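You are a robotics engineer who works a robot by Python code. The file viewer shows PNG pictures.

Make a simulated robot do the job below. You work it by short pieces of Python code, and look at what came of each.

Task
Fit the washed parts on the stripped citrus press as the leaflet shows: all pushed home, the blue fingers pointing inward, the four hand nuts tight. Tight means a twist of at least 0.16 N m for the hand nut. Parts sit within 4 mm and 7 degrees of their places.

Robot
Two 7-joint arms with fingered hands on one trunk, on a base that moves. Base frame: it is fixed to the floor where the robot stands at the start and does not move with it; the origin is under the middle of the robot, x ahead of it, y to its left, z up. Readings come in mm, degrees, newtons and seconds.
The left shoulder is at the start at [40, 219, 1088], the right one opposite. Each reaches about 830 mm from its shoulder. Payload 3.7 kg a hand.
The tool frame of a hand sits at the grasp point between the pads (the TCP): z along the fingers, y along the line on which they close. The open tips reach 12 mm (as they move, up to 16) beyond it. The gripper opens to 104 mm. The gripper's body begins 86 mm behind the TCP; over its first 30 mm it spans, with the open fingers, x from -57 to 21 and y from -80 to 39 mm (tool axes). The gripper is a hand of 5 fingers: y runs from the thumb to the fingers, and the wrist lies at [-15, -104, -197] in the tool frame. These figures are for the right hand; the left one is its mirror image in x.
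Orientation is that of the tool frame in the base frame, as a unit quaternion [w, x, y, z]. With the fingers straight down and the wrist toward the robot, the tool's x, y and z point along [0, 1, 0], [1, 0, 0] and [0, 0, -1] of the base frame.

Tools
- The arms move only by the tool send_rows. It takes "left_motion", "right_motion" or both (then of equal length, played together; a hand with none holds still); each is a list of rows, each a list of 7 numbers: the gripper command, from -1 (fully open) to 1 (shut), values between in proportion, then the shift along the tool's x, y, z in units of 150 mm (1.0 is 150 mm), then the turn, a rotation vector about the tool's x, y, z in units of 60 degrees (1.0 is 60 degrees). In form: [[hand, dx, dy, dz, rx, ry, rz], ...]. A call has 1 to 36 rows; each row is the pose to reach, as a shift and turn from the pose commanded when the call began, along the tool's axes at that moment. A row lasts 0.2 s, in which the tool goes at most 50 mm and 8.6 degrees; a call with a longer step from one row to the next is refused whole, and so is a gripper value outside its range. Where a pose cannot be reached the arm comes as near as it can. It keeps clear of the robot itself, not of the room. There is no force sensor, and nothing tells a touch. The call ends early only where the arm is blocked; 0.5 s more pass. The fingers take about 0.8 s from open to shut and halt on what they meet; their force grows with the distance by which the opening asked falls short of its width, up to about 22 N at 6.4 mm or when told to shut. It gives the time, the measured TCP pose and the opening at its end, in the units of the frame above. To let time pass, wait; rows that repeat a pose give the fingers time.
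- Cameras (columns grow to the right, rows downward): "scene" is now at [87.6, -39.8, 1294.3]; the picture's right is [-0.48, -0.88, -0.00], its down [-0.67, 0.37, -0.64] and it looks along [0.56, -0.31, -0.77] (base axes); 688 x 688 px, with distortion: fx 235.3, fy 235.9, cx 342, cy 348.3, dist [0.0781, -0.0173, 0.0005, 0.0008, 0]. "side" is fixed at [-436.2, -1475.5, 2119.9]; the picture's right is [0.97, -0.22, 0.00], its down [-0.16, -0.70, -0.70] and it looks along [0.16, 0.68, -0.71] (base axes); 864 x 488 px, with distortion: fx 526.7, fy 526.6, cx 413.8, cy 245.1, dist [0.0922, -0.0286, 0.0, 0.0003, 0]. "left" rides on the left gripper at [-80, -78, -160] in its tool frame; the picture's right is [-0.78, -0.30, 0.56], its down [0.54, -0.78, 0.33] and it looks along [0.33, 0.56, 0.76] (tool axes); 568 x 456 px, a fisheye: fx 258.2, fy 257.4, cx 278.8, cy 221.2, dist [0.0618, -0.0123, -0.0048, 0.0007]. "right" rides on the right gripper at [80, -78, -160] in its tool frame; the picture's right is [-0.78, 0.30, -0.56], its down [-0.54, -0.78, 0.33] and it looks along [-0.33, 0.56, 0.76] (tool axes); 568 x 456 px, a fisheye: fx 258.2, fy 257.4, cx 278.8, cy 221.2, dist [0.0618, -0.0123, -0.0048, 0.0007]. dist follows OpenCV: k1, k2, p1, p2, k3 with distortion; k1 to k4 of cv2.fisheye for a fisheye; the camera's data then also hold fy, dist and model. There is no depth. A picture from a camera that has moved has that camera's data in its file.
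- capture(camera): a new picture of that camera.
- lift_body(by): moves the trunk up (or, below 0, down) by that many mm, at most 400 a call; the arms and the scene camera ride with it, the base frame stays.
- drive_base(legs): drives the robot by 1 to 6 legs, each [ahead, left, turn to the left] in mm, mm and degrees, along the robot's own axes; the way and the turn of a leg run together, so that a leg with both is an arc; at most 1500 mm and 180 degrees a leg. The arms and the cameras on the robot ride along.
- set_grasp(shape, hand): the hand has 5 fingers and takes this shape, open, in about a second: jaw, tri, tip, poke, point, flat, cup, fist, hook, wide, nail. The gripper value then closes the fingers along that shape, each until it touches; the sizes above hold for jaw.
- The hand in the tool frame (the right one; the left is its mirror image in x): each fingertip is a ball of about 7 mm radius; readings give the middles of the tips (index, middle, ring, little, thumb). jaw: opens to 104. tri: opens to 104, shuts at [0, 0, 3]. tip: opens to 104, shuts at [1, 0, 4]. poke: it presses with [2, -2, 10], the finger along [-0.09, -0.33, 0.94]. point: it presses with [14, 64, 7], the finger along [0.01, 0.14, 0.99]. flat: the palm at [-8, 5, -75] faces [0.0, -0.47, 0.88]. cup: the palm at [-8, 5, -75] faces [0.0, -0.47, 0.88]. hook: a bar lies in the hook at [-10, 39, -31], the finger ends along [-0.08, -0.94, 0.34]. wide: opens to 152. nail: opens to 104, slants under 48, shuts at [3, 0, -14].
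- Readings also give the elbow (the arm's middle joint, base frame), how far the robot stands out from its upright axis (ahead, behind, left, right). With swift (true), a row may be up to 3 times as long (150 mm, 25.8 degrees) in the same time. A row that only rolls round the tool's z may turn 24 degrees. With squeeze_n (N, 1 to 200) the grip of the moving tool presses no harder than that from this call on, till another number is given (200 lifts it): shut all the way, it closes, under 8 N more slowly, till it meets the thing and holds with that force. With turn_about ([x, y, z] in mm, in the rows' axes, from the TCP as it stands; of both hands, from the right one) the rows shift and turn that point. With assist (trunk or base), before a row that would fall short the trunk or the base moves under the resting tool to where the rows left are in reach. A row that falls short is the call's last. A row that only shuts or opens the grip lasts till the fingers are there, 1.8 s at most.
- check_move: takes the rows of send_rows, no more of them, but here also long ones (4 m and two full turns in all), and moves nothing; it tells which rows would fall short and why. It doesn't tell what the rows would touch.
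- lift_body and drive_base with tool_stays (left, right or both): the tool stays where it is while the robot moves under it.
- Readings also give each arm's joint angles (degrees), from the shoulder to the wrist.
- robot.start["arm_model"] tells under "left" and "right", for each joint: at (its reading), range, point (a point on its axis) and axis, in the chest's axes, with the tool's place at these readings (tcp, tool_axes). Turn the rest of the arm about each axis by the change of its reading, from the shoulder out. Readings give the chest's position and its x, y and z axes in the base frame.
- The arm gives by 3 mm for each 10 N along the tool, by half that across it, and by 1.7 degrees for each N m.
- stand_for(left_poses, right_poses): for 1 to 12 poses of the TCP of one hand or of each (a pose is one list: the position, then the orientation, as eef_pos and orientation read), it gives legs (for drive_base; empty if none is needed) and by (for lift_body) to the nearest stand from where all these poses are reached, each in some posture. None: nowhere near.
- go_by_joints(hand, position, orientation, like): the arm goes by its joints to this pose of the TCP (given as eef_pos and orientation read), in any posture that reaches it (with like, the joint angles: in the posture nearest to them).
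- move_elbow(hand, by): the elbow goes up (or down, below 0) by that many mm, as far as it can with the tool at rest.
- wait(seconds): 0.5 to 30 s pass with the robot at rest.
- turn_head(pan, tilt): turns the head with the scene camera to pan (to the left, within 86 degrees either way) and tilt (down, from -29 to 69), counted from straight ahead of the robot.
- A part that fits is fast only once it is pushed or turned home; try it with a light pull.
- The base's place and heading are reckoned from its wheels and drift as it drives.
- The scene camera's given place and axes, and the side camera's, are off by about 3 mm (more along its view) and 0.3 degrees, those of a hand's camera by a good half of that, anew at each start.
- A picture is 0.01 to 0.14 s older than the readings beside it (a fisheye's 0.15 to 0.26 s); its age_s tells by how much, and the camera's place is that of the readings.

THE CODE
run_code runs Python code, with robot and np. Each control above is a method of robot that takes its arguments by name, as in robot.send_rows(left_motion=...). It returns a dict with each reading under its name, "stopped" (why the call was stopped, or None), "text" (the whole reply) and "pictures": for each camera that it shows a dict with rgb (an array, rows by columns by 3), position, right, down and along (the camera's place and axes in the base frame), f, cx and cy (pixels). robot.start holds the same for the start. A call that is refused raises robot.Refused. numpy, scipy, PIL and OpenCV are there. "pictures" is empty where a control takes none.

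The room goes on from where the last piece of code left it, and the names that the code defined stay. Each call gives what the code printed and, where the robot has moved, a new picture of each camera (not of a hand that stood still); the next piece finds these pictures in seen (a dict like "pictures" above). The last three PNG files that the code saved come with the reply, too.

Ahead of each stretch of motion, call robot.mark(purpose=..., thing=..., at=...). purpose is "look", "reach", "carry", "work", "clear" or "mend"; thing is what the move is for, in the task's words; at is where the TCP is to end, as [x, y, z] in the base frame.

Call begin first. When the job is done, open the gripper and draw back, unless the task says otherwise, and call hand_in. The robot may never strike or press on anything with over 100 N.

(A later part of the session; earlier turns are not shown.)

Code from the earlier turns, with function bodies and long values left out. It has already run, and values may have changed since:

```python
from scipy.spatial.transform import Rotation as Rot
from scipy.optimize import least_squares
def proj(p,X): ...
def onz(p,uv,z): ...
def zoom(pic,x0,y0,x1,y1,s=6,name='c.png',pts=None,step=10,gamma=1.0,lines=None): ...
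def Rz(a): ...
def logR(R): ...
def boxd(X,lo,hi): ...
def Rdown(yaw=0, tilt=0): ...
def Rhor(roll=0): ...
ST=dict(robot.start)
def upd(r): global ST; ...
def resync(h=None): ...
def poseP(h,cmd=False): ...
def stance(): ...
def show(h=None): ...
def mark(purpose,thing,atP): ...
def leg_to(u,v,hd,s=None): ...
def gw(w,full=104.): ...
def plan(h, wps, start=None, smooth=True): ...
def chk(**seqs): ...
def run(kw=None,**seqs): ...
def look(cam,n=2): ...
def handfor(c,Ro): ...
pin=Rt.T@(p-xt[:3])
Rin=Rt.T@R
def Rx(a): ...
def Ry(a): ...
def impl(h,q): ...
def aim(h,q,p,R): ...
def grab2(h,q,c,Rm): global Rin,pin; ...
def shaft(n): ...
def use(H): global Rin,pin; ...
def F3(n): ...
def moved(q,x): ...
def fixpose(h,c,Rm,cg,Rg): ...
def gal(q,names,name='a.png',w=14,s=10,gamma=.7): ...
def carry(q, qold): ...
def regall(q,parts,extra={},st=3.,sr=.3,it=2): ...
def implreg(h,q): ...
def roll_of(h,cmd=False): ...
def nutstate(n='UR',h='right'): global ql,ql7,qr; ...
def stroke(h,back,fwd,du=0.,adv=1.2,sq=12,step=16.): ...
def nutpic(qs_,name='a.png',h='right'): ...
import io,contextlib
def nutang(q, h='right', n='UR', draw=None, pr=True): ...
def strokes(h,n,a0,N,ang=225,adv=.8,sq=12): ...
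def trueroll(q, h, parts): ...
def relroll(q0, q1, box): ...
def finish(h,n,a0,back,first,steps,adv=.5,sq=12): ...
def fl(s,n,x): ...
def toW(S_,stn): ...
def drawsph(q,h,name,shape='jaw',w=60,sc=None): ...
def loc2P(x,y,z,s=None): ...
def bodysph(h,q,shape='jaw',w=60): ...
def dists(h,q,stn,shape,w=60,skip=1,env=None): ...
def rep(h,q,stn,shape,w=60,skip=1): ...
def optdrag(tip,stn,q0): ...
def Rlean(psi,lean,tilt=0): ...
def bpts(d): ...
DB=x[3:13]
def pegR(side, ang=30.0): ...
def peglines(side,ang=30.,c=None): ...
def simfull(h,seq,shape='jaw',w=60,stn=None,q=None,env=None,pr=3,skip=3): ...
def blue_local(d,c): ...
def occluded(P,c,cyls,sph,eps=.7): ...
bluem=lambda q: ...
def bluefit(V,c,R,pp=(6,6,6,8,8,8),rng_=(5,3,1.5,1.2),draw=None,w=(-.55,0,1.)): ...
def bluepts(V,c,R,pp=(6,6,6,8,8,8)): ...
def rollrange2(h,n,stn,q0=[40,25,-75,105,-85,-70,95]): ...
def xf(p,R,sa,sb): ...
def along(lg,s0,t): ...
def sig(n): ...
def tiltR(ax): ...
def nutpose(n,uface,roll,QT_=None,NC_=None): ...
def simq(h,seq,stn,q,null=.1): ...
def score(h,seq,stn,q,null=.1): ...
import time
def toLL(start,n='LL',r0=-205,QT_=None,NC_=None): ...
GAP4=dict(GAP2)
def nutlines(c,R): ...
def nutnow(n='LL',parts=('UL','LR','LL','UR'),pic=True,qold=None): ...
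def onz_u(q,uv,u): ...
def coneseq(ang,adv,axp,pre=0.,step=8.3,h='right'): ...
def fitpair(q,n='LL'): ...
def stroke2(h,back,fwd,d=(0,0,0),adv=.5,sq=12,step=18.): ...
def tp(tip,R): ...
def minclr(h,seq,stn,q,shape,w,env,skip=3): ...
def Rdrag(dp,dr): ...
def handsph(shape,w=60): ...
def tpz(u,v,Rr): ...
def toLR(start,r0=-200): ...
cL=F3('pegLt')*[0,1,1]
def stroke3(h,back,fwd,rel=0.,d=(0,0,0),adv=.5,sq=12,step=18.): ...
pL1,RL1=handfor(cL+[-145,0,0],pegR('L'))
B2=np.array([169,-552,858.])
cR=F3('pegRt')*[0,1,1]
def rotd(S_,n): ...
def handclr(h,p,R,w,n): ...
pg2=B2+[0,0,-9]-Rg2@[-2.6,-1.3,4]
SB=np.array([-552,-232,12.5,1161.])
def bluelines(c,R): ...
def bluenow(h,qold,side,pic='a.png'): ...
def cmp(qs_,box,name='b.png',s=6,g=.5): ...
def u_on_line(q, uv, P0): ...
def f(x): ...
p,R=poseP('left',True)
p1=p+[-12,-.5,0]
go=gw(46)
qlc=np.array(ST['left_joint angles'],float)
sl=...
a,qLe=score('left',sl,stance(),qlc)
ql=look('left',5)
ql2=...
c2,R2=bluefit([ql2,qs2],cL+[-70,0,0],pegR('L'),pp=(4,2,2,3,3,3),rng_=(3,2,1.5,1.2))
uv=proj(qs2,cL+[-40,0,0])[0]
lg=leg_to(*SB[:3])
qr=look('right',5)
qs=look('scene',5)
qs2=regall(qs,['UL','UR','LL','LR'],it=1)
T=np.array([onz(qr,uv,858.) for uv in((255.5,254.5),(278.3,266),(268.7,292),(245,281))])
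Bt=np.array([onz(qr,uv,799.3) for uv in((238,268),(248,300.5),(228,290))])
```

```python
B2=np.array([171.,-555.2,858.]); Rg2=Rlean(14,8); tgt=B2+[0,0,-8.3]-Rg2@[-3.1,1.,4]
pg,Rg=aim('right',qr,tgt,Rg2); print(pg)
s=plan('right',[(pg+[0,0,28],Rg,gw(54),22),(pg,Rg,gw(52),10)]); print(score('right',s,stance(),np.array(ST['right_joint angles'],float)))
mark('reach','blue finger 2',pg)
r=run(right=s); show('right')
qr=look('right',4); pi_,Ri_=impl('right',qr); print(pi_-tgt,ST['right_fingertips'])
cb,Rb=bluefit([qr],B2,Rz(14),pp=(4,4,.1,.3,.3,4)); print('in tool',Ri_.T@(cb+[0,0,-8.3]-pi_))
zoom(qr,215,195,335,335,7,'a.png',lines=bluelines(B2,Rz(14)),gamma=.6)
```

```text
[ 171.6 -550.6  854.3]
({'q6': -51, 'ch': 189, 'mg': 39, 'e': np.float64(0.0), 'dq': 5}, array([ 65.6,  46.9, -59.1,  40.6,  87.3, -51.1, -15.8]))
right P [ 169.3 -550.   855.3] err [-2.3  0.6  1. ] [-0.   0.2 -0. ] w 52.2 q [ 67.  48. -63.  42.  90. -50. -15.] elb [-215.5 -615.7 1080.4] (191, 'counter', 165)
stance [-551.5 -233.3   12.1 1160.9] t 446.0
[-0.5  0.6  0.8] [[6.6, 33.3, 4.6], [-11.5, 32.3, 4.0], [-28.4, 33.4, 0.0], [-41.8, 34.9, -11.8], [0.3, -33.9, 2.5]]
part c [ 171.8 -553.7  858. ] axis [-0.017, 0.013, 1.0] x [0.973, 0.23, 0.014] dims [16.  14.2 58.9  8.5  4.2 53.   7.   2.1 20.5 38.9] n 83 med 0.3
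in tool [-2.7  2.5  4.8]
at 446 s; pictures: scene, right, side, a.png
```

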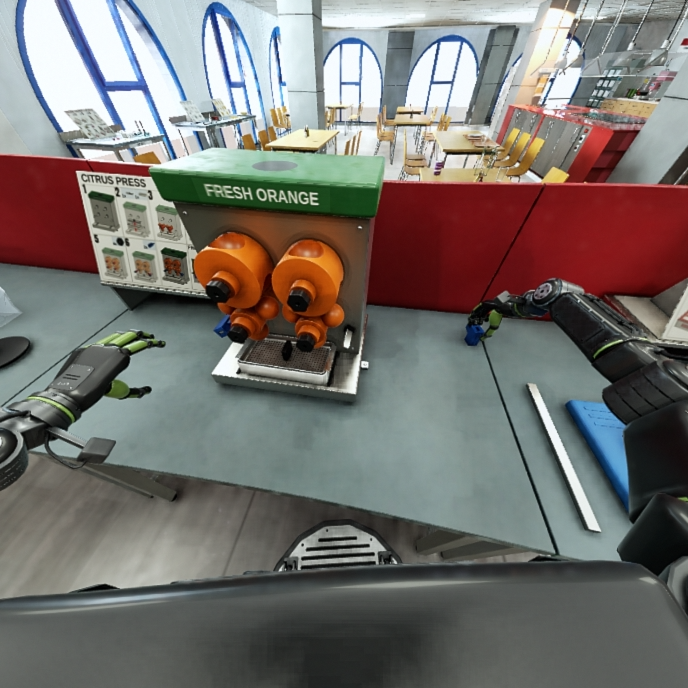

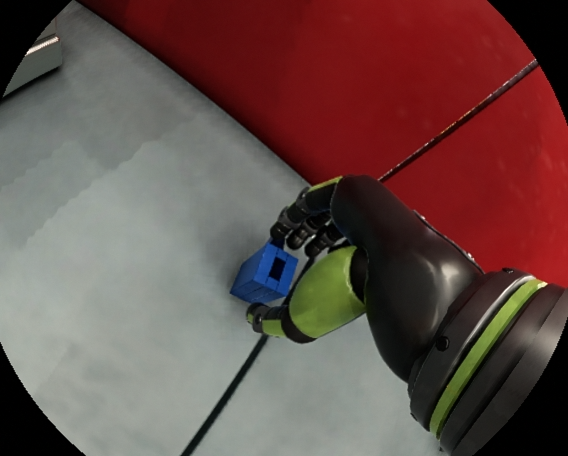

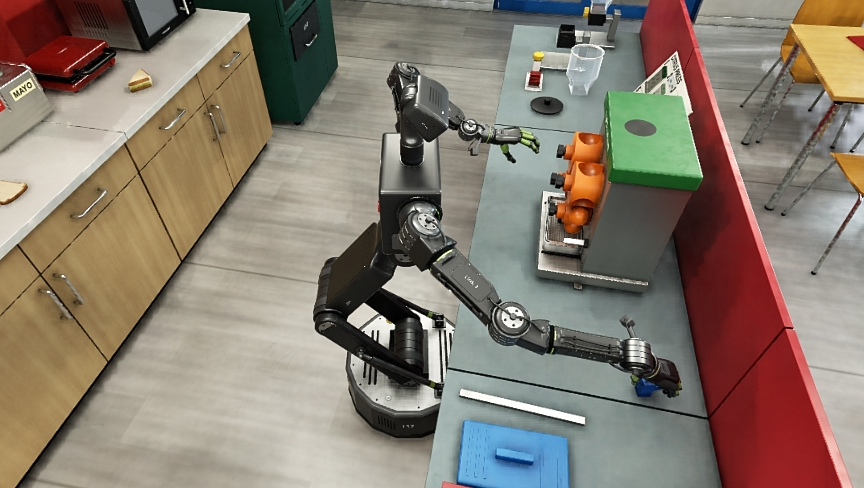

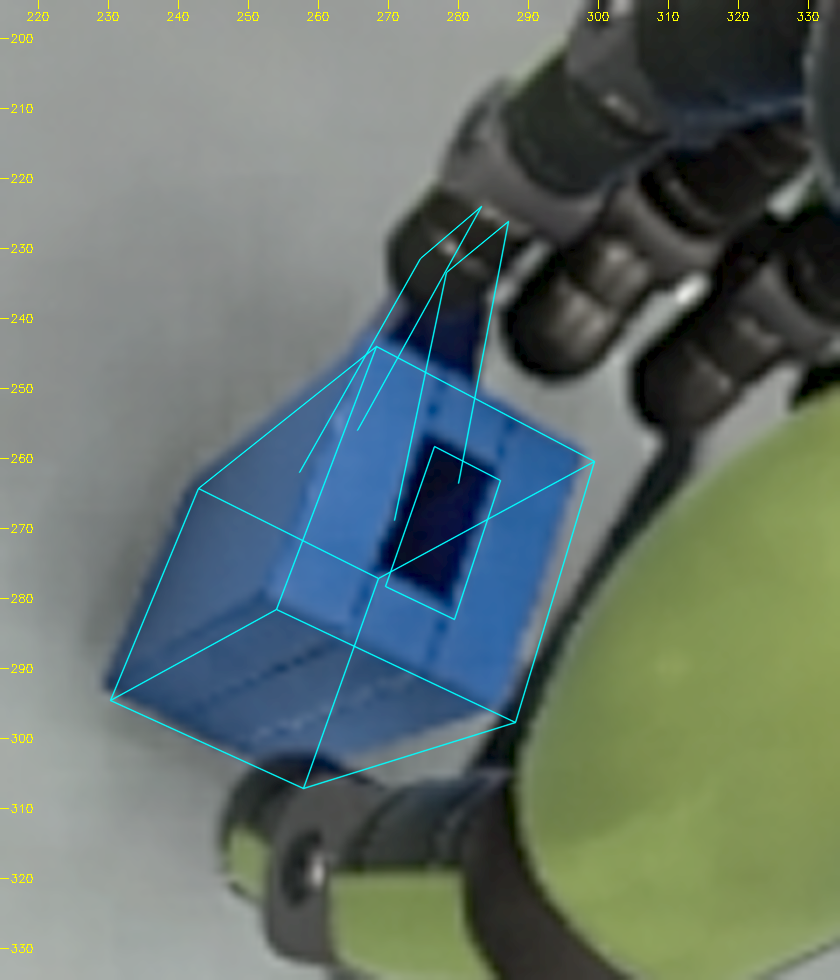

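```python
p,R=poseP('right',True); p=p+[0,0,-1.3]
r=run({'squeeze_n':18},right=[(p,R,gw(52)),(p,R,1.0),(p,R,1.0)]); show('right'); print(ST['right_fingertips'])
qr=look('right',5); pi_,Ri_=impl('right',qr)
cb,Rb=bluefit([qr],cb,Rz(14),pp=(4,4,.1,3,3,6)); grab2('right',qr,cb,Rb); HR=(pin,Rin)
zoom(qr,215,195,335,335,7,'a.png',lines=bluelines(cb,Rb),gamma=.6)
```

```text
right P [ 169.6 -549.3  853.8] err [-2.   1.3  0.8] [ 0.  0. -0.] w 25.9 q [ 67.  48. -63.  42.  90. -50. -15.] elb [-213.5 -613.3 1082.2] (191, 'counter', 165)
stance [-551.6 -233.3   12.1 1160.9] t 447.9
[[6.6, 20.3, 4.4], [-11.0, 20.0, 4.4], [-26.6, 14.9, -0.8], [-43.1, 15.7, -12.1], [-0.1, -21.4, 3.3]]
part c [ 170.8 -554.9  858. ] axis [0.005, 0.017, 1.0] x [0.975, 0.223, -0.009] dims [16.  14.2 58.9  8.5  4.2 53.   7.   2.1 20.5 38.9] n 78 med 0.33
part in tool [-1.8  2.6 -5. ] axis [0.156, 0.007, -0.988]
at 448 s; pictures: scene, right, side, a.png
```

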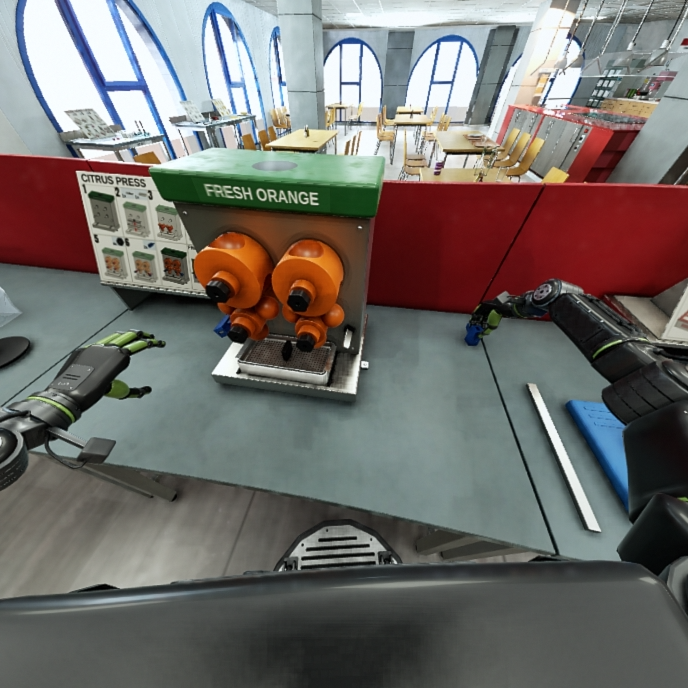

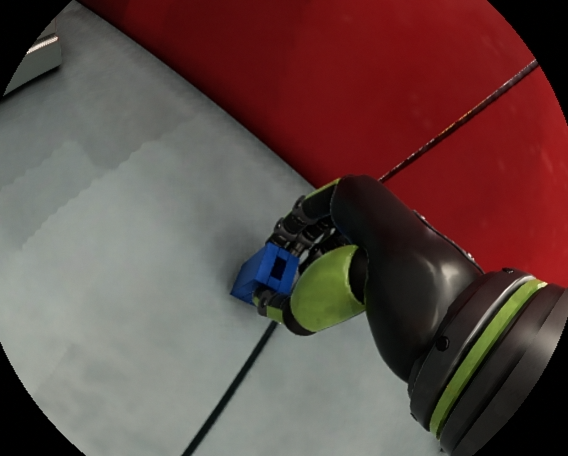

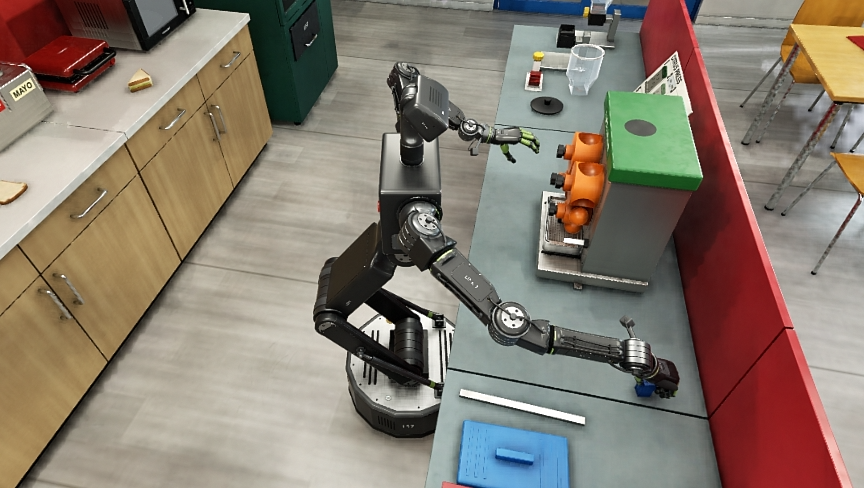

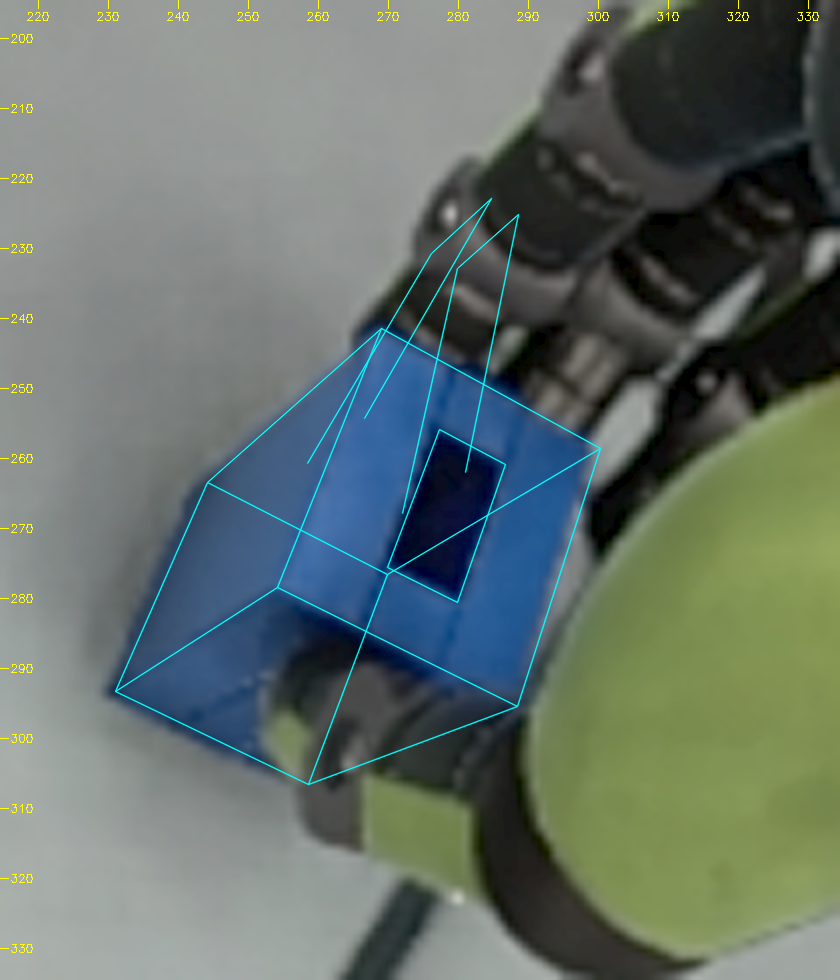

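```python
use(HR); pR1,RR1=handfor(cR+[-145,0,0],pegR('R')); pR2,_=handfor(cR+[-69.5,0,0],pegR('R')); print(pR1)
p,R=poseP('right',True); qn=np.array(ST['right_joint angles'],float); stn=stance()
def partclr(seq):
    o=999
    for p_,R_,g in seq[2:]:
        Rm=R_@Rin.T; c=p_-Rm@pin; P=np.array(list(bpts(DB).values()))@Rm.T+c
        o=min(o,min(boxd(P,*b).min() for k,b in GAP4.items() if k not in('LR','rot')),rotd(np.c_[P,np.zeros(len(P))],'LR').min())
    return round(o)
def Rint(a,b,t): return a@Rot.from_rotvec(t*logR(a.T@b)).as_matrix()
lift=(p+[-5,3,45],None,None,18); CAND={}
for nm,w in {
 'direct':[lift,((-60,-380,960),Rint(R,RR1,.45),None,40),(pR1+[-25,-60,5],Rint(R,RR1,.85),None,40),(pR1,RR1,None,20)],
 'a':[lift,((-40,-400,950),Rlean(35,0),None,40),((-150,-290,955),Rdown(45,35)@Ry(5),None,40),(pR1+[-20,-45,3],Rint(Rdown(45,35),RR1,.7),None,30),(pR1,RR1,None,20)],
 'b':[lift,((-40,-400,950),Rlean(40,-10),None,40),((-150,-290,955),Rint(Rlean(40,-10),Rhor(-110),.6),None,40),(pR1+[-20,-40,3],Rhor(-85)@Ry(8),None,30),(pR1,RR1,None,20)],
 'c':[lift,((-30,-400,950),Rlean(20,0),None,40),((-140,-290,945),Rdown(25,20),None,40),(pR1+[-25,-50,0],Rint(Rdown(25,20),RR1,.65),None,30),(pR1,RR1,None,20)],
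 'd':[lift,((0,-430,960),Rdown(20,50)@Ry(8),None,40),((-140,-290,960),Rint(Rdown(20,50),RR1,.8),None,40),(pR1,RR1,None,25)],
 }.items():
    s=plan('right',w); Q,E=simq('right',s,stn,qn); CAND[nm]=s
    print(nm,len(s),score('right',s,stn,qn)[0],np.round(Q[-1]).astype(int).tolist(),'travel',round(np.abs(np.diff(Q,axis=0)).sum()),minclr('right',s[2:],stn,qn,'jaw',28,GAP4),'part',partclr(s))
```

```text
[-140.4 -162.9  948.6]
direct 21 {'q6': -41, 'ch': 25, 'mg': 1, 'e': np.float64(38.6), 'dq': 15} [27, 34, -80, 127, -66, -59, 27] travel 574 (24, 'blue2', 0, 51) part -11
a 26 {'q6': -30, 'ch': 38, 'mg': 1, 'e': np.float64(58.0), 'dq': 21} [23, 34, -76, 127, -67, -56, 25] travel 624 (23, 'blue2', 0, 51) part -11
b 27 {'q6': -52, 'ch': 30, 'mg': 1, 'e': np.float64(82.9), 'dq': 13} [30, 35, -83, 127, -66, -61, 28] travel 573 (23, 'blue2', 0, 51) part -11
c 26 {'q6': -52, 'ch': 22, 'mg': 1, 'e': np.float64(72.4), 'dq': 12} [34, 35, -87, 127, -65, -65, 30] travel 584 (23, 'blue2', 0, 51) part -11
d 24 {'q6': -14, 'ch': 23, 'mg': 4, 'e': np.float64(0.0), 'dq': 34} [2, 25, -53, 127, -67, -35, 13] travel 804 (24, 'blue2', 0, 51) part -11
at 448 s; pictures: none, as the robot has not moved
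```

```python
GAP4.pop('blue2',None); rng_=np.random.default_rng(1); res=[]; t0=time.time()
while time.time()-t0<25:
    a=dict(u1=rng_.uniform(-30,60),v1=rng_.uniform(-430,-340),z1=rng_.uniform(900,950),ps1=rng_.uniform(15,60),t1=rng_.uniform(0,45),l1=rng_.uniform(-25,8),u2=rng_.uniform(-135,-70),v2=rng_.uniform(-310,-255),z2=rng_.uniform(905,955),f=rng_.uniform(.45,.9),ro=rng_.uniform(-115,-60))
    R1=Rdown(a['ps1'],a['t1'])@Ry(a['l1']); Rq=Rhor(a['ro'])@Ry(8); R2_=Rint(R1,Rq,a['f'])
    s=plan('right',[lift,((a['u1'],a['v1'],a['z1']),R1,None,40),((a['u2'],a['v2'],a['z2']),R2_,None,35),(pR1+[-8,-42,0],Rint(R2_,RR1,.7),None,30),(pR1,RR1,None,20)])
    sc,qe=score('right',s,stn,qn)
    if sc['e']<.5 and sc['q6']<-20: res.append((min(sc['mg']*3,sc['ch'],-sc['q6'])-len(s)*.3,sc,a,s,qe))
res.sort(key=lambda x:-x[0]); print(len(res))
for x in res[:5]: print(round(x[0]),x[1],{k:round(v,1) for k,v in x[2].items()},len(x[3]),np.round(x[4]).astype(int).tolist(),minclr('right',x[3][2:],stn,qn,'jaw',28,GAP4),'part',partclr(x[3]))
```

```text
89
22 {'q6': -38, 'ch': 41, 'mg': 10, 'e': np.float64(0.0), 'dq': 17} {'u1': 6.7, 'v1': -359.0, 'z1': 930.3, 'ps1': 24.4, 't1': 35.7, 'l1': -9.6, 'u2': -77.3, 'v2': -273.4, 'z2': 912.6, 'f': 0.8, 'ro': -83.0} 26 [22, 33, -75, 127, -67, -55, 25] (37, 'LR', 23, 36) part 16
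20 {'q6': -47, 'ch': 40, 'mg': 9, 'e': np.float64(0.0), 'dq': 17} {'u1': 9.4, 'v1': -425.7, 'z1': 912.2, 'ps1': 24.8, 't1': 14.8, 'l1': -20.9, 'u2': -104.4, 'v2': -272.2, 'z2': 921.9, 'f': 0.9, 'ro': -67.7} 23 [26, 34, -79, 127, -66, -58, 27] (37, 'LR', 20, 36) part 16
20 {'q6': -30, 'ch': 38, 'mg': 9, 'e': np.float64(0.0), 'dq': 23} {'u1': -9.2, 'v1': -344.0, 'z1': 909.8, 'ps1': 29.2, 't1': 44.3, 'l1': -7.8, 'u2': -75.1, 'v2': -267.0, 'z2': 910.9, 'f': 0.5, 'ro': -93.7} 24 [18, 32, -70, 127, -67, -51, 23] (37, 'LR', 21, 36) part 16
19 {'q6': -50, 'ch': 42, 'mg': 9, 'e': np.float64(0.0), 'dq': 13} {'u1': -10.9, 'v1': -376.4, 'z1': 927.2, 'ps1': 44.6, 't1': 5.2, 'l1': -20.8, 'u2': -71.6, 'v2': -264.8, 'z2': 946.4, 'f': 0.9, 'ro': -62.2} 26 [23, 34, -76, 127, -67, -56, 25] (37, 'LR', 23, 36) part 16
19 {'q6': -27, 'ch': 39, 'mg': 9, 'e': np.float64(0.0), 'dq': 15} {'u1': 10.1, 'v1': -364.3, 'z1': 921.5, 'ps1': 27.5, 't1': 29.3, 'l1': 6.2, 'u2': -82.7, 'v2': -294.3, 'z2': 916.4, 'f': 0.8, 'ro': -76.2} 27 [13, 31, -66, 127, -67, -47, 21] (36, 'counter', 24, 5) part 16
at 448 s; pictures: none, as the robot has not moved
```

```python
s=res[1][3]; simfull('right',s,w=28,env=GAP4,pr=3); r=chk(right=s)
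if 'every row is in reach' in r['text']:
    mark('carry','blue finger 2',pR2)
    r=run(right=s); show('right'); print(ST['right_fingertips'])
    qr=look('right',5); qs=look('scene',5); qd=look('side',6)
```

```text
0 [170, -550, 868] [68, 48, -62, 43, 89, -52, -14] 0.0 chest 191 [('counter', 57, 48), ('wall', 89, 47)]
   3 [135, -523, 901] [66, 60, -65, 71, 76, -49, 7] 0.0 chest 200 [('counter', 94, 48), ('wall', 128, 47)]
   6 [41, -450, 909] [59, 69, -69, 113, 33, -55, 44] 0.0 chest 205 [('counter', 109, 32), ('body', 196, 28)]
   9 [-19, -387, 915] [50, 66, -73, 131, -1, -66, 52] 0.0 chest 176 [('counter', 108, 32), ('body', 148, 38)]
   12 [-62, -330, 918] [40, 60, -79, 135, -33, -67, 47] 0.0 chest 113 [('counter', 90, 28), ('pegR', 104, 38)]
   15 [-104, -271, 924] [32, 54, -83, 133, -59, -62, 39] 0.0 chest 70 [('counter', 39, 28), ('pegR', 71, 36)]
   18 [-144, -207, 946] [28, 42, -83, 133, -65, -63, 29] 0.0 chest 40 [('counter', 43, 28), ('rot', 59, 50)]
   21 [-141, -166, 949] [26, 35, -80, 128, -66, -59, 27] 0.0 chest 52 [('counter', 37, 28), ('LR', 40, 36)]
   22 [-140, -163, 949] [26, 34, -79, 127, -66, -58, 27] 0.0 chest 53 [('LR', 37, 36), ('counter', 37, 28)]
check: every row is in reach
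right fingertips at the last pose, as now bent (base frame): [[216.0, -396.0, 952.0], [215.0, -405.0, 967.0], [208.0, -416.0, 979.0], [197.0, -419.0, 995.0], [200.0, -433.0, 937.0]]
right P [-142.8 -164.4  948.6] err [-2.5 -1.4 -0. ] [-0.1 -0.   0.2] w 25.8 q [ 41.  35. -95. 128. -63. -70.  32.] elb [-260.  -567.   955.2] (53, 'counter', 37)
stance [-552.9 -232.2   12.1 1159.5] t 453.5
[[6.6, 20.3, 4.4], [-11.0, 20.0, 4.4], [-26.6, 14.9, -0.8], [-43.1, 15.7, -12.1], [-0.1, -21.4, 3.3]]
at 454 s; pictures: scene, right, side
```

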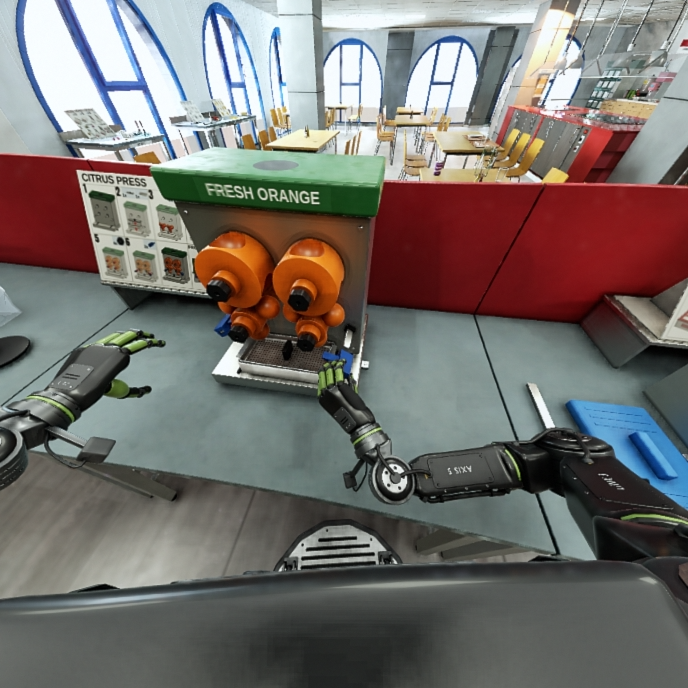

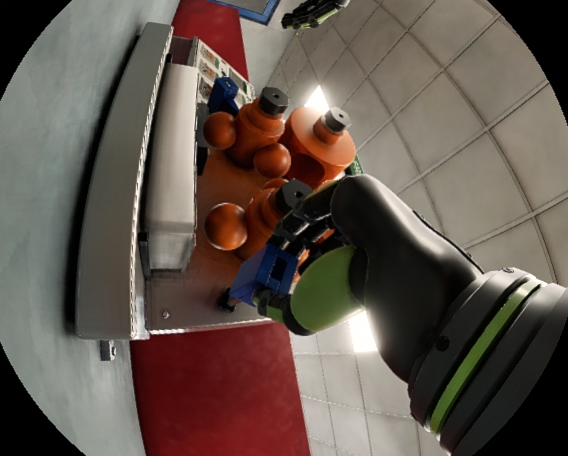

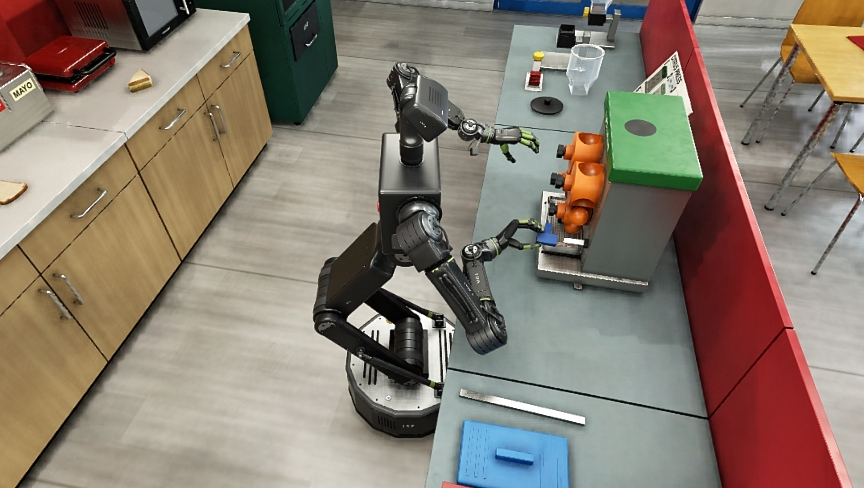

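```python
gal(qr,[shaft('LL')+[-125,0,0],shaft('UL')+[-125,0,0],shaft('LR')+[-125,0,0],cR+[-9,0,0]],'a.png')
qr2=regall(qr,['LL','LR','UL'],it=2); qs2=regall(qs,['UL','UR','LL','LR'],it=1)
pi2,Ri2=implreg('right',qr2); use(HR); Rm=Ri2@Rin.T; c=pi2-Rm@pin
c2,R2=bluefit([qr2],c,Rm,pp=(1.5,1.5,1.5,4,4,4),rng_=(4,2,1.5,1.2)); print('off',c2-cR,np.degrees(logR(pegR('R').T@R2)),'| by grip',c-cR,np.degrees(logR(pegR('R').T@Rm)))
def blocklines(side):
    R=pegR(side); c=F3('peg'+side+'t')*[0,1,1]; rc=lambda a,b,u:np.array([(a,b,0),(a,-b,0),(-a,-b,0),(-a,b,0),(a,b,0)])@R.T+c+[u,0,0]
    A,B,C=rc(8,3.7,-9),rc(8,3.7,-63),rc(6,2,-70)
    return [rc(12.3,9.2,-9),rc(12.3,9.2,3),A,B,C]+[np.array([A[i],B[i],C[i]]) for i in range(4)]
zoom(qr2,205,230,310,325,9,'b.png',gamma=.55,lines=blocklines('R')+bluelines(c2,R2))
uv=proj(qs2,cR+[-75,0,0])[0]; zoom(qs2,uv[0]-28,uv[1]-30,uv[0]+22,uv[1]+28,17,'c.png',gamma=.6,step=5,lines=blocklines('R')+bluelines(c2,R2))
```

```text
reg [-0.1  3.8  1.6] [-0.15, -0.04, -0.01] res [[0.0, 0.2], [0.1, -0.1], [-0.2, -0.1]]
reg [-0.2  3.8  1.5] [-0.14, -0.05, -0.01] res [[-0.0, 0.2], [0.1, -0.1], [-0.1, -0.1]]
reg [-2.4  0.9  2.1] [0.0, 0.04, 0.14] res [[-0.3, -0.3], [-0.1, -0.2], [0.3, 0.3], [0.1, 0.3]]
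part c [-150.1 -160.6  951.9] axis [-0.999, -0.009, 0.046] x [0.014, 0.877, 0.481] dims [16.  14.2 58.9  8.5  4.2 53.   7.   2.1 20.5 38.9] n 47 med 0.2
off [-150.1    1.3   -0.2] [2.6 0.8 1.2] | by grip [-149.8    2.1   -0.3] [ 0.1 -0.1  0.3]
at 454 s; pictures: a.png, b.png, c.png
```

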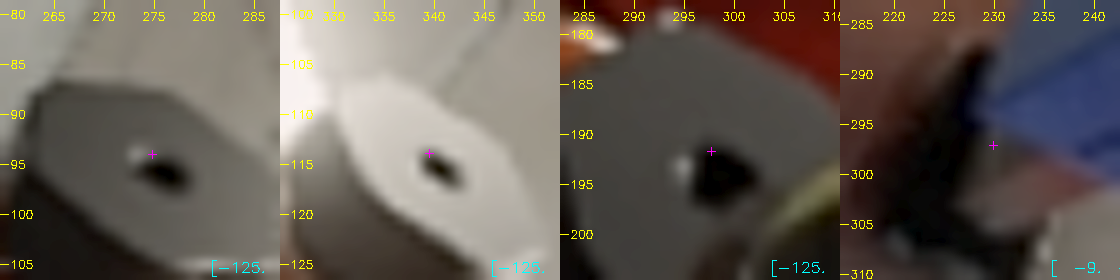

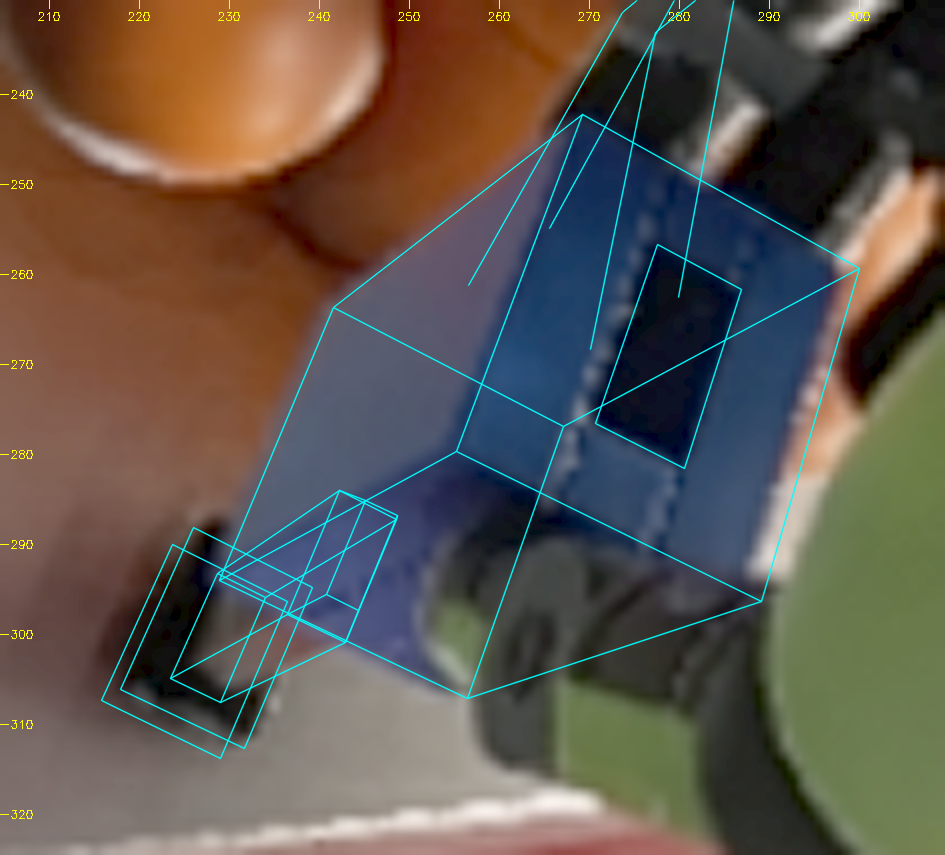

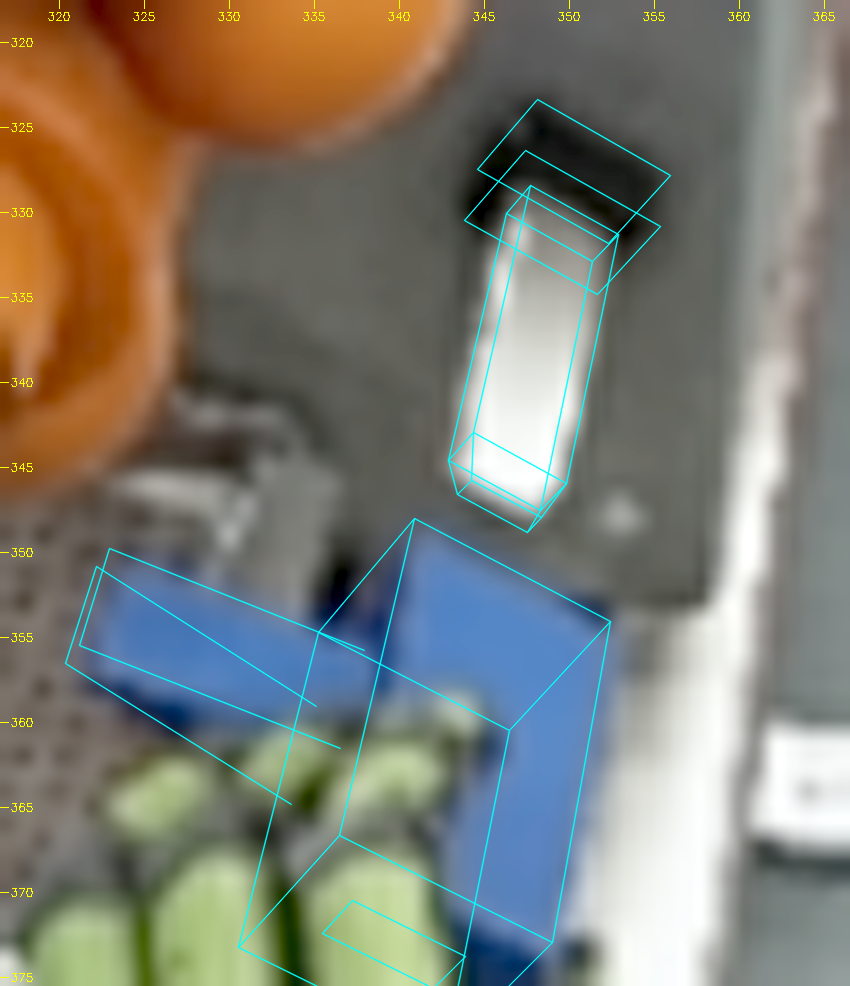

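```python
zoom(qr2,210,235,305,320,10,'a.png',gamma=.5,step=5)
zoom(qs2,315,318,362,382,15,'b.png',gamma=.6,step=5)
zoom(qd,530,222,595,258,16,'c.png',gamma=.7,step=5,lines=blocklines('R')[:2]+blocklines('R')[4:5]+bluelines(c2,R2)[:2])
for k,v in bpts(DB).items():
    if k[0] in 'tb': print(k,proj(qr2,R2@v+c2)[0],proj(qs2,R2@v+c2)[0],proj(qd,R2@v+c2)[0])
```

```text
t++ [269.3 242.3] [330.5 373.2] [537.2 232.7]
b++ [241.5 263.7] [335.2 354.7] [556.2 235.8]
t+- [300.  259.3] [336.4 366.7] [538.8 230. ]
b+- [267.1 276.9] [340.9 348. ] [558.  233.2]
t-+ [255.2 279.7] [342.7 379.2] [535.9 242.2]
b-+ [228.9 294. ] [346.5 360.5] [554.9 245.4]
t-- [289.1 296.4] [349.  372.9] [537.4 239.7]
b-- [256.5 307.1] [352.4 354.1] [556.7 242.9]
at 454 s; pictures: a.png, b.png, c.png
```

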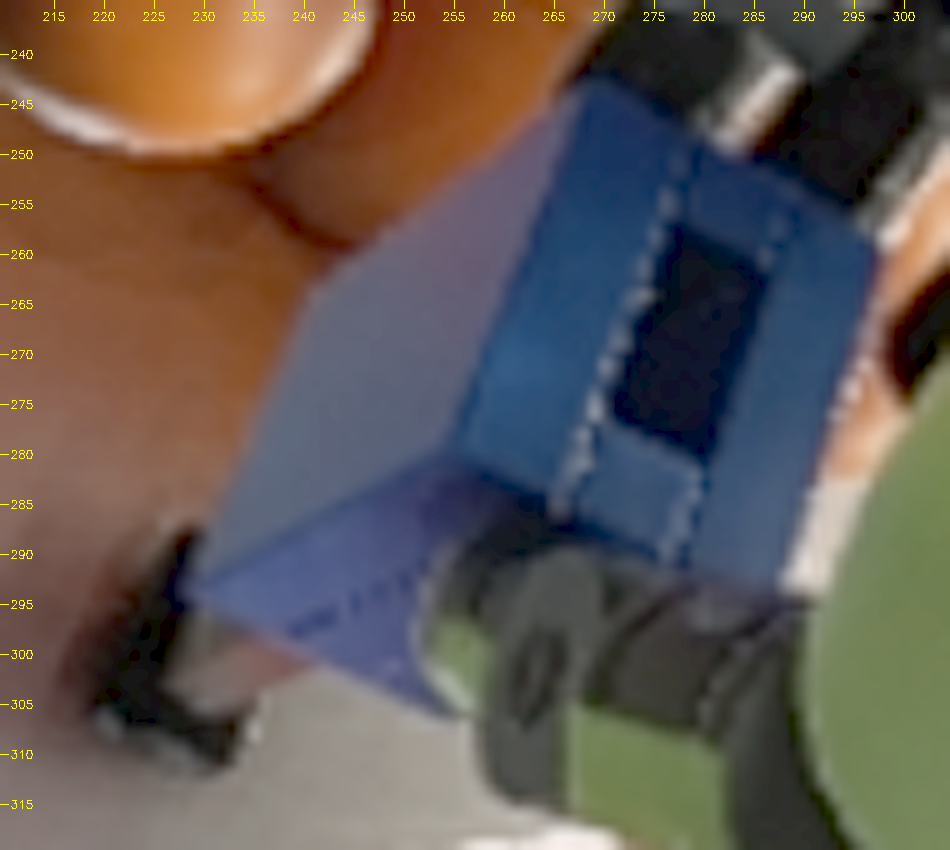

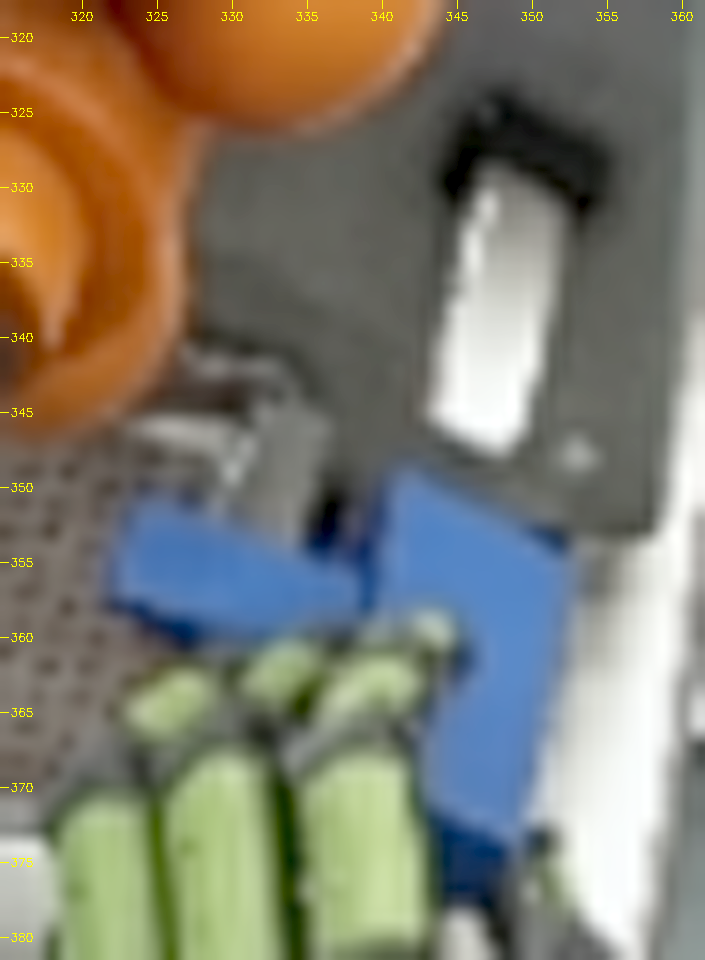

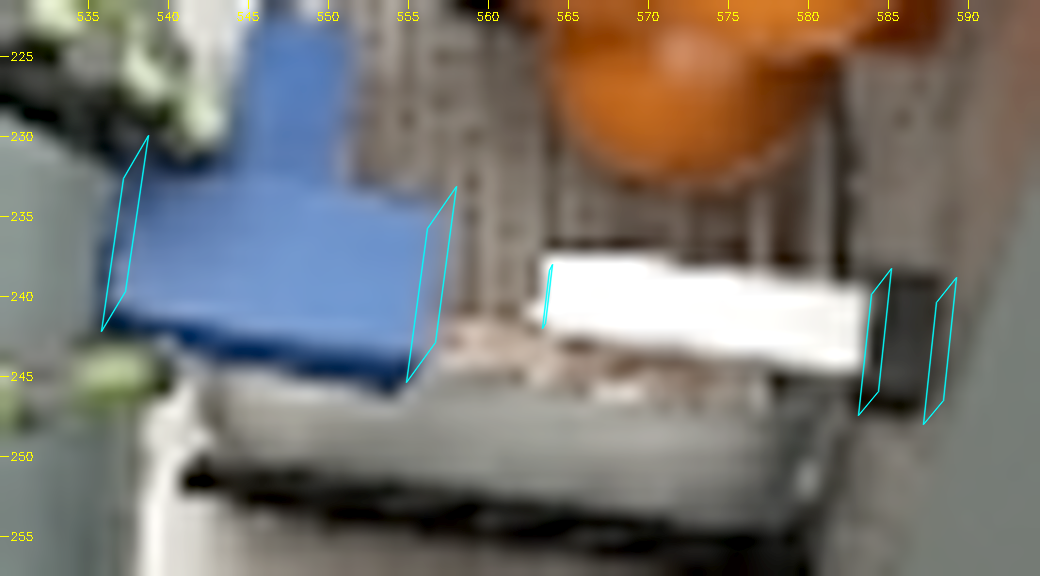

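```python
DBn=[15.7,13.8,58.5,8.5,4.2,53,7,2.1,20.5,38.9]; Bp=bpts(DBn); RR=pegR('R')
def PP(a,b,u): return cR+RR@np.array([a,b,0])+[u,0,0]
V=[(qr2,{'t++':(268.3,241.5),'t+-':(298,258.5),'t-+':(254.3,279.3),'b++':(241,263.3),'b-+':(228.3,294),'s++':(277,256.3),'s+-':(286.7,261),'s--':(280.5,280.7),'s-+':(270.3,276)},
      [(PP(-12.3,9.2,3),(217.6,305.6)),(PP(-12.3,-9.2,-9),(233,311.3)),(PP(-8,3.7,-9),(225.5,303.7)),(PP(12.3,9.2,-9),(228,287.3))]+[(shaft('LR')+[-125,0,0],(298.4,194.3)),(shaft('LL')+[-125,0,0],(275.5,95.3)),(shaft('UL')+[-125,0,0],(340.2,115.2))],.5),
   (qs2,{'b+-':(341.2,348.3),'b--':(353,354.2),'t--':(349,373.5)},[(X,tuple(proj(qs2,X)[0]+[.35,-.35])) for X in(PP(0,0,-66),PP(0,0,-12))],.3),
   (qd,{'t-+':(535.6,242.5),'b-+':(554.7,246.3),'b+-':(557.8,234.3),'t+-':(538.8,231.2)},[(X,tuple(proj(qd,X)[0]+[-.2,0])) for X in(PP(0,0,-66),PP(0,0,-5))],.35)]
def solve(V,c0,R0):
    def f(x):
        Rm=Rot.from_rotvec(np.radians(x[3:6])).as_matrix()@R0; o=[]
        for i,(q,P,Fx,sg) in enumerate(V):
            qq=moved(q,x[6+6*i:12+6*i]); o.append(((proj(qq,np.array([Bp[k] for k in P])@Rm.T+c0+x[:3])-np.array(list(P.values())))/sg).ravel())
            o.append(((proj(qq,np.array([a for a,b in Fx]))-np.array([b for a,b in Fx]))/sg).ravel()); o.append(x[6+6*i:12+6*i]/[3,3,3,.25,.25,.25])
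        return np.concatenate(o)
    s=least_squares(f,np.zeros(6+6*len(V))); C=np.linalg.inv(s.jac.T@s.jac); Rm=Rot.from_rotvec(np.radians(s.x[3:6])).as_matrix()@R0; c=c0+s.x[:3]
    print('top',c-cR,'bottom',c-58.5*Rm[:,2]-cR,'rot(world)',np.degrees(logR(Rm@RR.T)),'sd',np.sqrt(np.diag(C))[:6],'rms',round(float(np.sqrt(np.mean(s.fun**2))),2),'cam',s.x[6:12]); return c,Rm,s.x
c3,R3,xs=solve(V,c2,R2)
```

```text
top [-149.9    0.7   -2.7] bottom [-91.5   1.   -5.7] rot(world) [-1.8  3.   0.3] sd [0.5 0.4 0.5 0.5 0.4 0.3] rms 0.63 cam [ 0.  -0.9 -1.8  0.1  0.1 -0. ]
at 454 s; pictures: none, as the robot has not moved
```

```python
import inspect
p1,R1=fixpose('right',c3,R3,cR+np.array([-134,0,0]),pegR('R'))
print(p1,R1)
print(poseP('right',True)); print(poseP('right',False))
```

```text
[-124.5 -163.7  951.8] [[-0.1 -0.   1. ]
 [ 0.5  0.9  0.1]
 [-0.9  0.5 -0.1]]
(array([-140.4, -162.9,  948.6]), array([[-0.2, -0. ,  1. ],
       [ 0.5,  0.9,  0.1],
       [-0.9,  0.5, -0.1]]))
(array([-142.8, -164.4,  948.6]), array([[-0.2, -0. ,  1. ],
       [ 0.5,  0.9,  0.1],
       [-0.9,  0.5, -0.1]]))
at 454 s; pictures: none, as the robot has not moved
```

```python
mark('carry','blue finger 2',p1+np.array([64,0,0]))
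seq=plan('right',[(p1,R1,None,5)])
print(len(seq)); chk(right=seq)
r=run({'squeeze_n':18},right=seq); show('right')
print(V[0][1],V[0][2]); print(V[1][1],V[1][2]);print(Bp)
```

```text
5
check: every row is in reach
right fingertips at the last pose, as now bent (base frame): [[230.0, -404.0, 956.0], [228.0, -412.0, 971.0], [221.0, -424.0, 982.0], [208.0, -426.0, 998.0], [214.0, -440.0, 940.0]]
right P [-127.1 -165.3  949.6] err [-2.6 -1.6 -2.2] [-0.3  0.1  0.2] w 24.8 q [ 42.  35. -95. 124. -67. -69.  37.] elb [-255.7 -564.8  959.5] (69, 'counter', 30)
stance [-552.5 -232.3   12.1 1161.2] t 454.8
{'t++': (268.3, 241.5), 't+-': (298, 258.5), 't-+': (254.3, 279.3), 'b++': (241, 263.3), 'b-+': (228.3, 294), 's++': (277, 256.3), 's+-': (286.7, 261), 's--': (280.5, 280.7), 's-+': (270.3, 276)} [(array([   3., -168.,  938.]), (217.6, 305.6)), (array([  -9. , -177.2,  953.9]), (233, 311.3)), (array([  -9. , -167. ,  944.9]), (225.5, 303.7)), (array([  -9. , -146.7,  950.3]), (228, 287.3)), (array([-125. ,  -78.3,  999.4]), (298.4, 194.3)), (array([-125. ,   78.3,  999.4]), (275.5, 95.3)), (array([-125. ,   78.3, 1111.9]), (340.2, 115.2))]
{'b+-': (341.2, 348.3), 'b--': (353, 354.2), 't--': (349, 373.5)} [(array([ -66. , -161.9,  952.1]), (np.float64(346.5057578274593), np.float64(345.77807523730866))), (array([ -12. , -161.9,  952.1]), (np.float64(349.7451822169459), np.float64(331.0825484627835)))]
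{'t++': array([15.7, 13.8,  0. ]), 'b++': array([ 15.7,  13.8, -58.5]), 's++': array([8.5, 4.2, 0. ]), 't+-': array([ 15.7, -13.8,   0. ]), 'b+-': array([ 15.7, -13.8, -58.5]), 's+-': array([ 8.5, -4.2,  0. ]), 'ft+': array([ 53. ,   2.1, -20.5]), 'fb+': array([ 53. ,   2.1, -38.9]), 'rt+': array([ 15.7,   7. , -20.5]), 'rb+': array([ 15.7,   7. , -38.9]), 't-+': array([-15.7,  13.8,   0. ]), 'b-+': array([-15.7,  13.8, -58.5]), 's-+': array([-8.5,  4.2,  0. ]), 't--': array([-15.7, -13.8,   0. ]), 'b--': array([-15.7, -13.8, -58.5]), 's--': array([-8.5, -4.2,  0. ]), 'ft-': array([ 53. ,  -2.1, -20.5]), 'fb-': array([ 53. ,  -2.1, -38.9]), 'rt-': array([ 15.7,  -7. , -20.5]), 'rb-': array([ 15.7,  -7. , -38.9])}
at 455 s; pictures: scene, right, side
```

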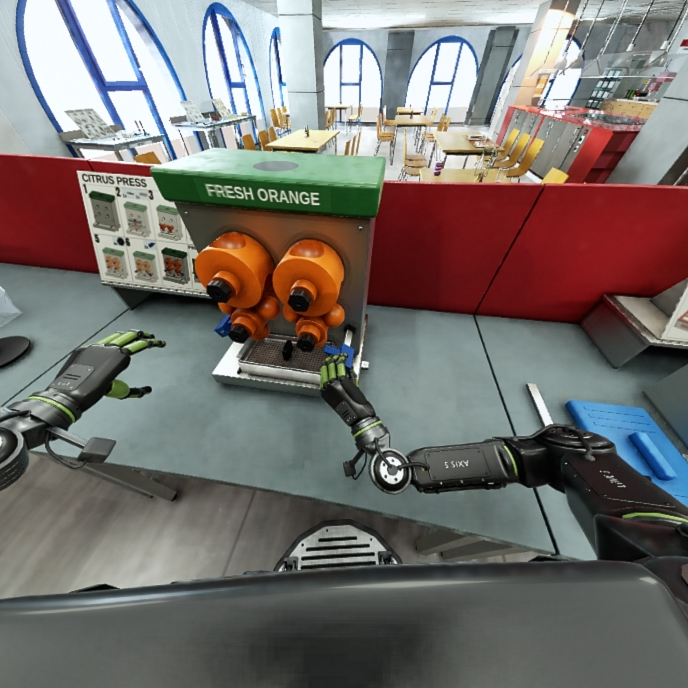

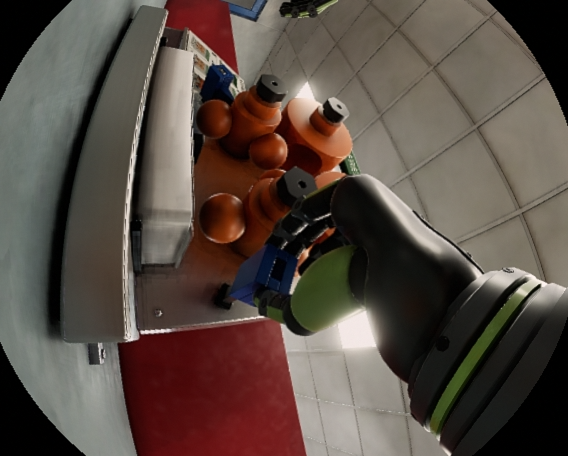

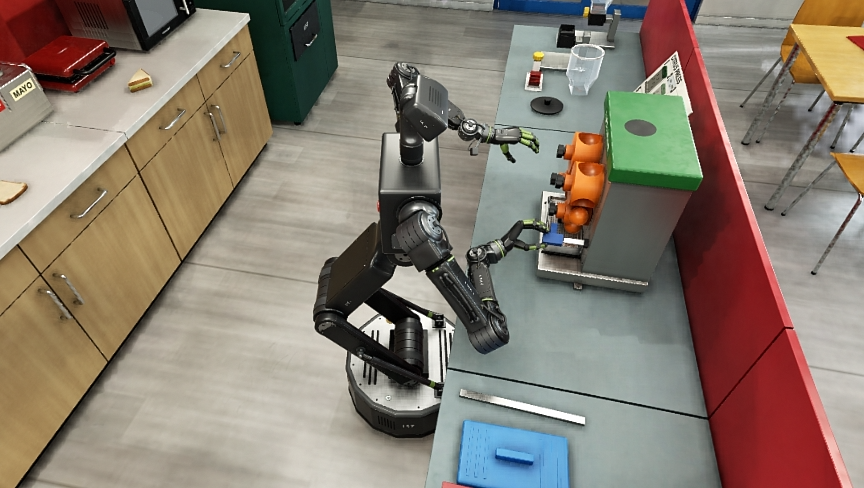

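```python
qr3=look('right',4); qs3=look('scene',4); qd3=look('side',4)
print([ (list(v[0].keys())) for v in V][0]); print(len(V), V[2][1], V[2][2])
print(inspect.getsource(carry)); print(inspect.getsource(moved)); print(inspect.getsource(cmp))
cg=cR+np.array([-134,0,0]); Rg=pegR('R')
try:
    qr3c=carry(qr3,V[0][0]); qs3c=carry(qs3,V[1][0]); qd3c=carry(qd3,V[2][0])
except Exception as e:
    print('carry',e); qr3c,qs3c,qd3c=qr3,qs3,qd3
zoom(qr3c,205,225,315,325,9,'a.png',gamma=.55)
zoom(qs3c,315,320,370,385,14,'b.png',gamma=.7)
zoom(qd3c,530,218,595,262,15,'c.png',gamma=.8)
```

```text
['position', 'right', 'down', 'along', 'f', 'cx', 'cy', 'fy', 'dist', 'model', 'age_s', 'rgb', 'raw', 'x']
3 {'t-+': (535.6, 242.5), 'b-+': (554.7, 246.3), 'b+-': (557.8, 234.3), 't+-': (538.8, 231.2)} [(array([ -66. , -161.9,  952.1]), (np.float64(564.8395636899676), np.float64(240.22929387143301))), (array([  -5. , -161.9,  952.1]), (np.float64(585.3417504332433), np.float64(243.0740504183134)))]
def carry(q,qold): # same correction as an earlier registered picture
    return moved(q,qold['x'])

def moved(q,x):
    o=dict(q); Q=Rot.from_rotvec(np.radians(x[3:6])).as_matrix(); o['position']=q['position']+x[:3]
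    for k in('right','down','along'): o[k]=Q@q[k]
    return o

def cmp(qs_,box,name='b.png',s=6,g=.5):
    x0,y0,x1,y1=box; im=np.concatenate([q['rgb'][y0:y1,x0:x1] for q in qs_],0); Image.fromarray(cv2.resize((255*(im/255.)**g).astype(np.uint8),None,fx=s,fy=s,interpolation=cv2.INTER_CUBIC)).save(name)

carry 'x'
at 455 s; pictures: a.png, b.png, c.png
```

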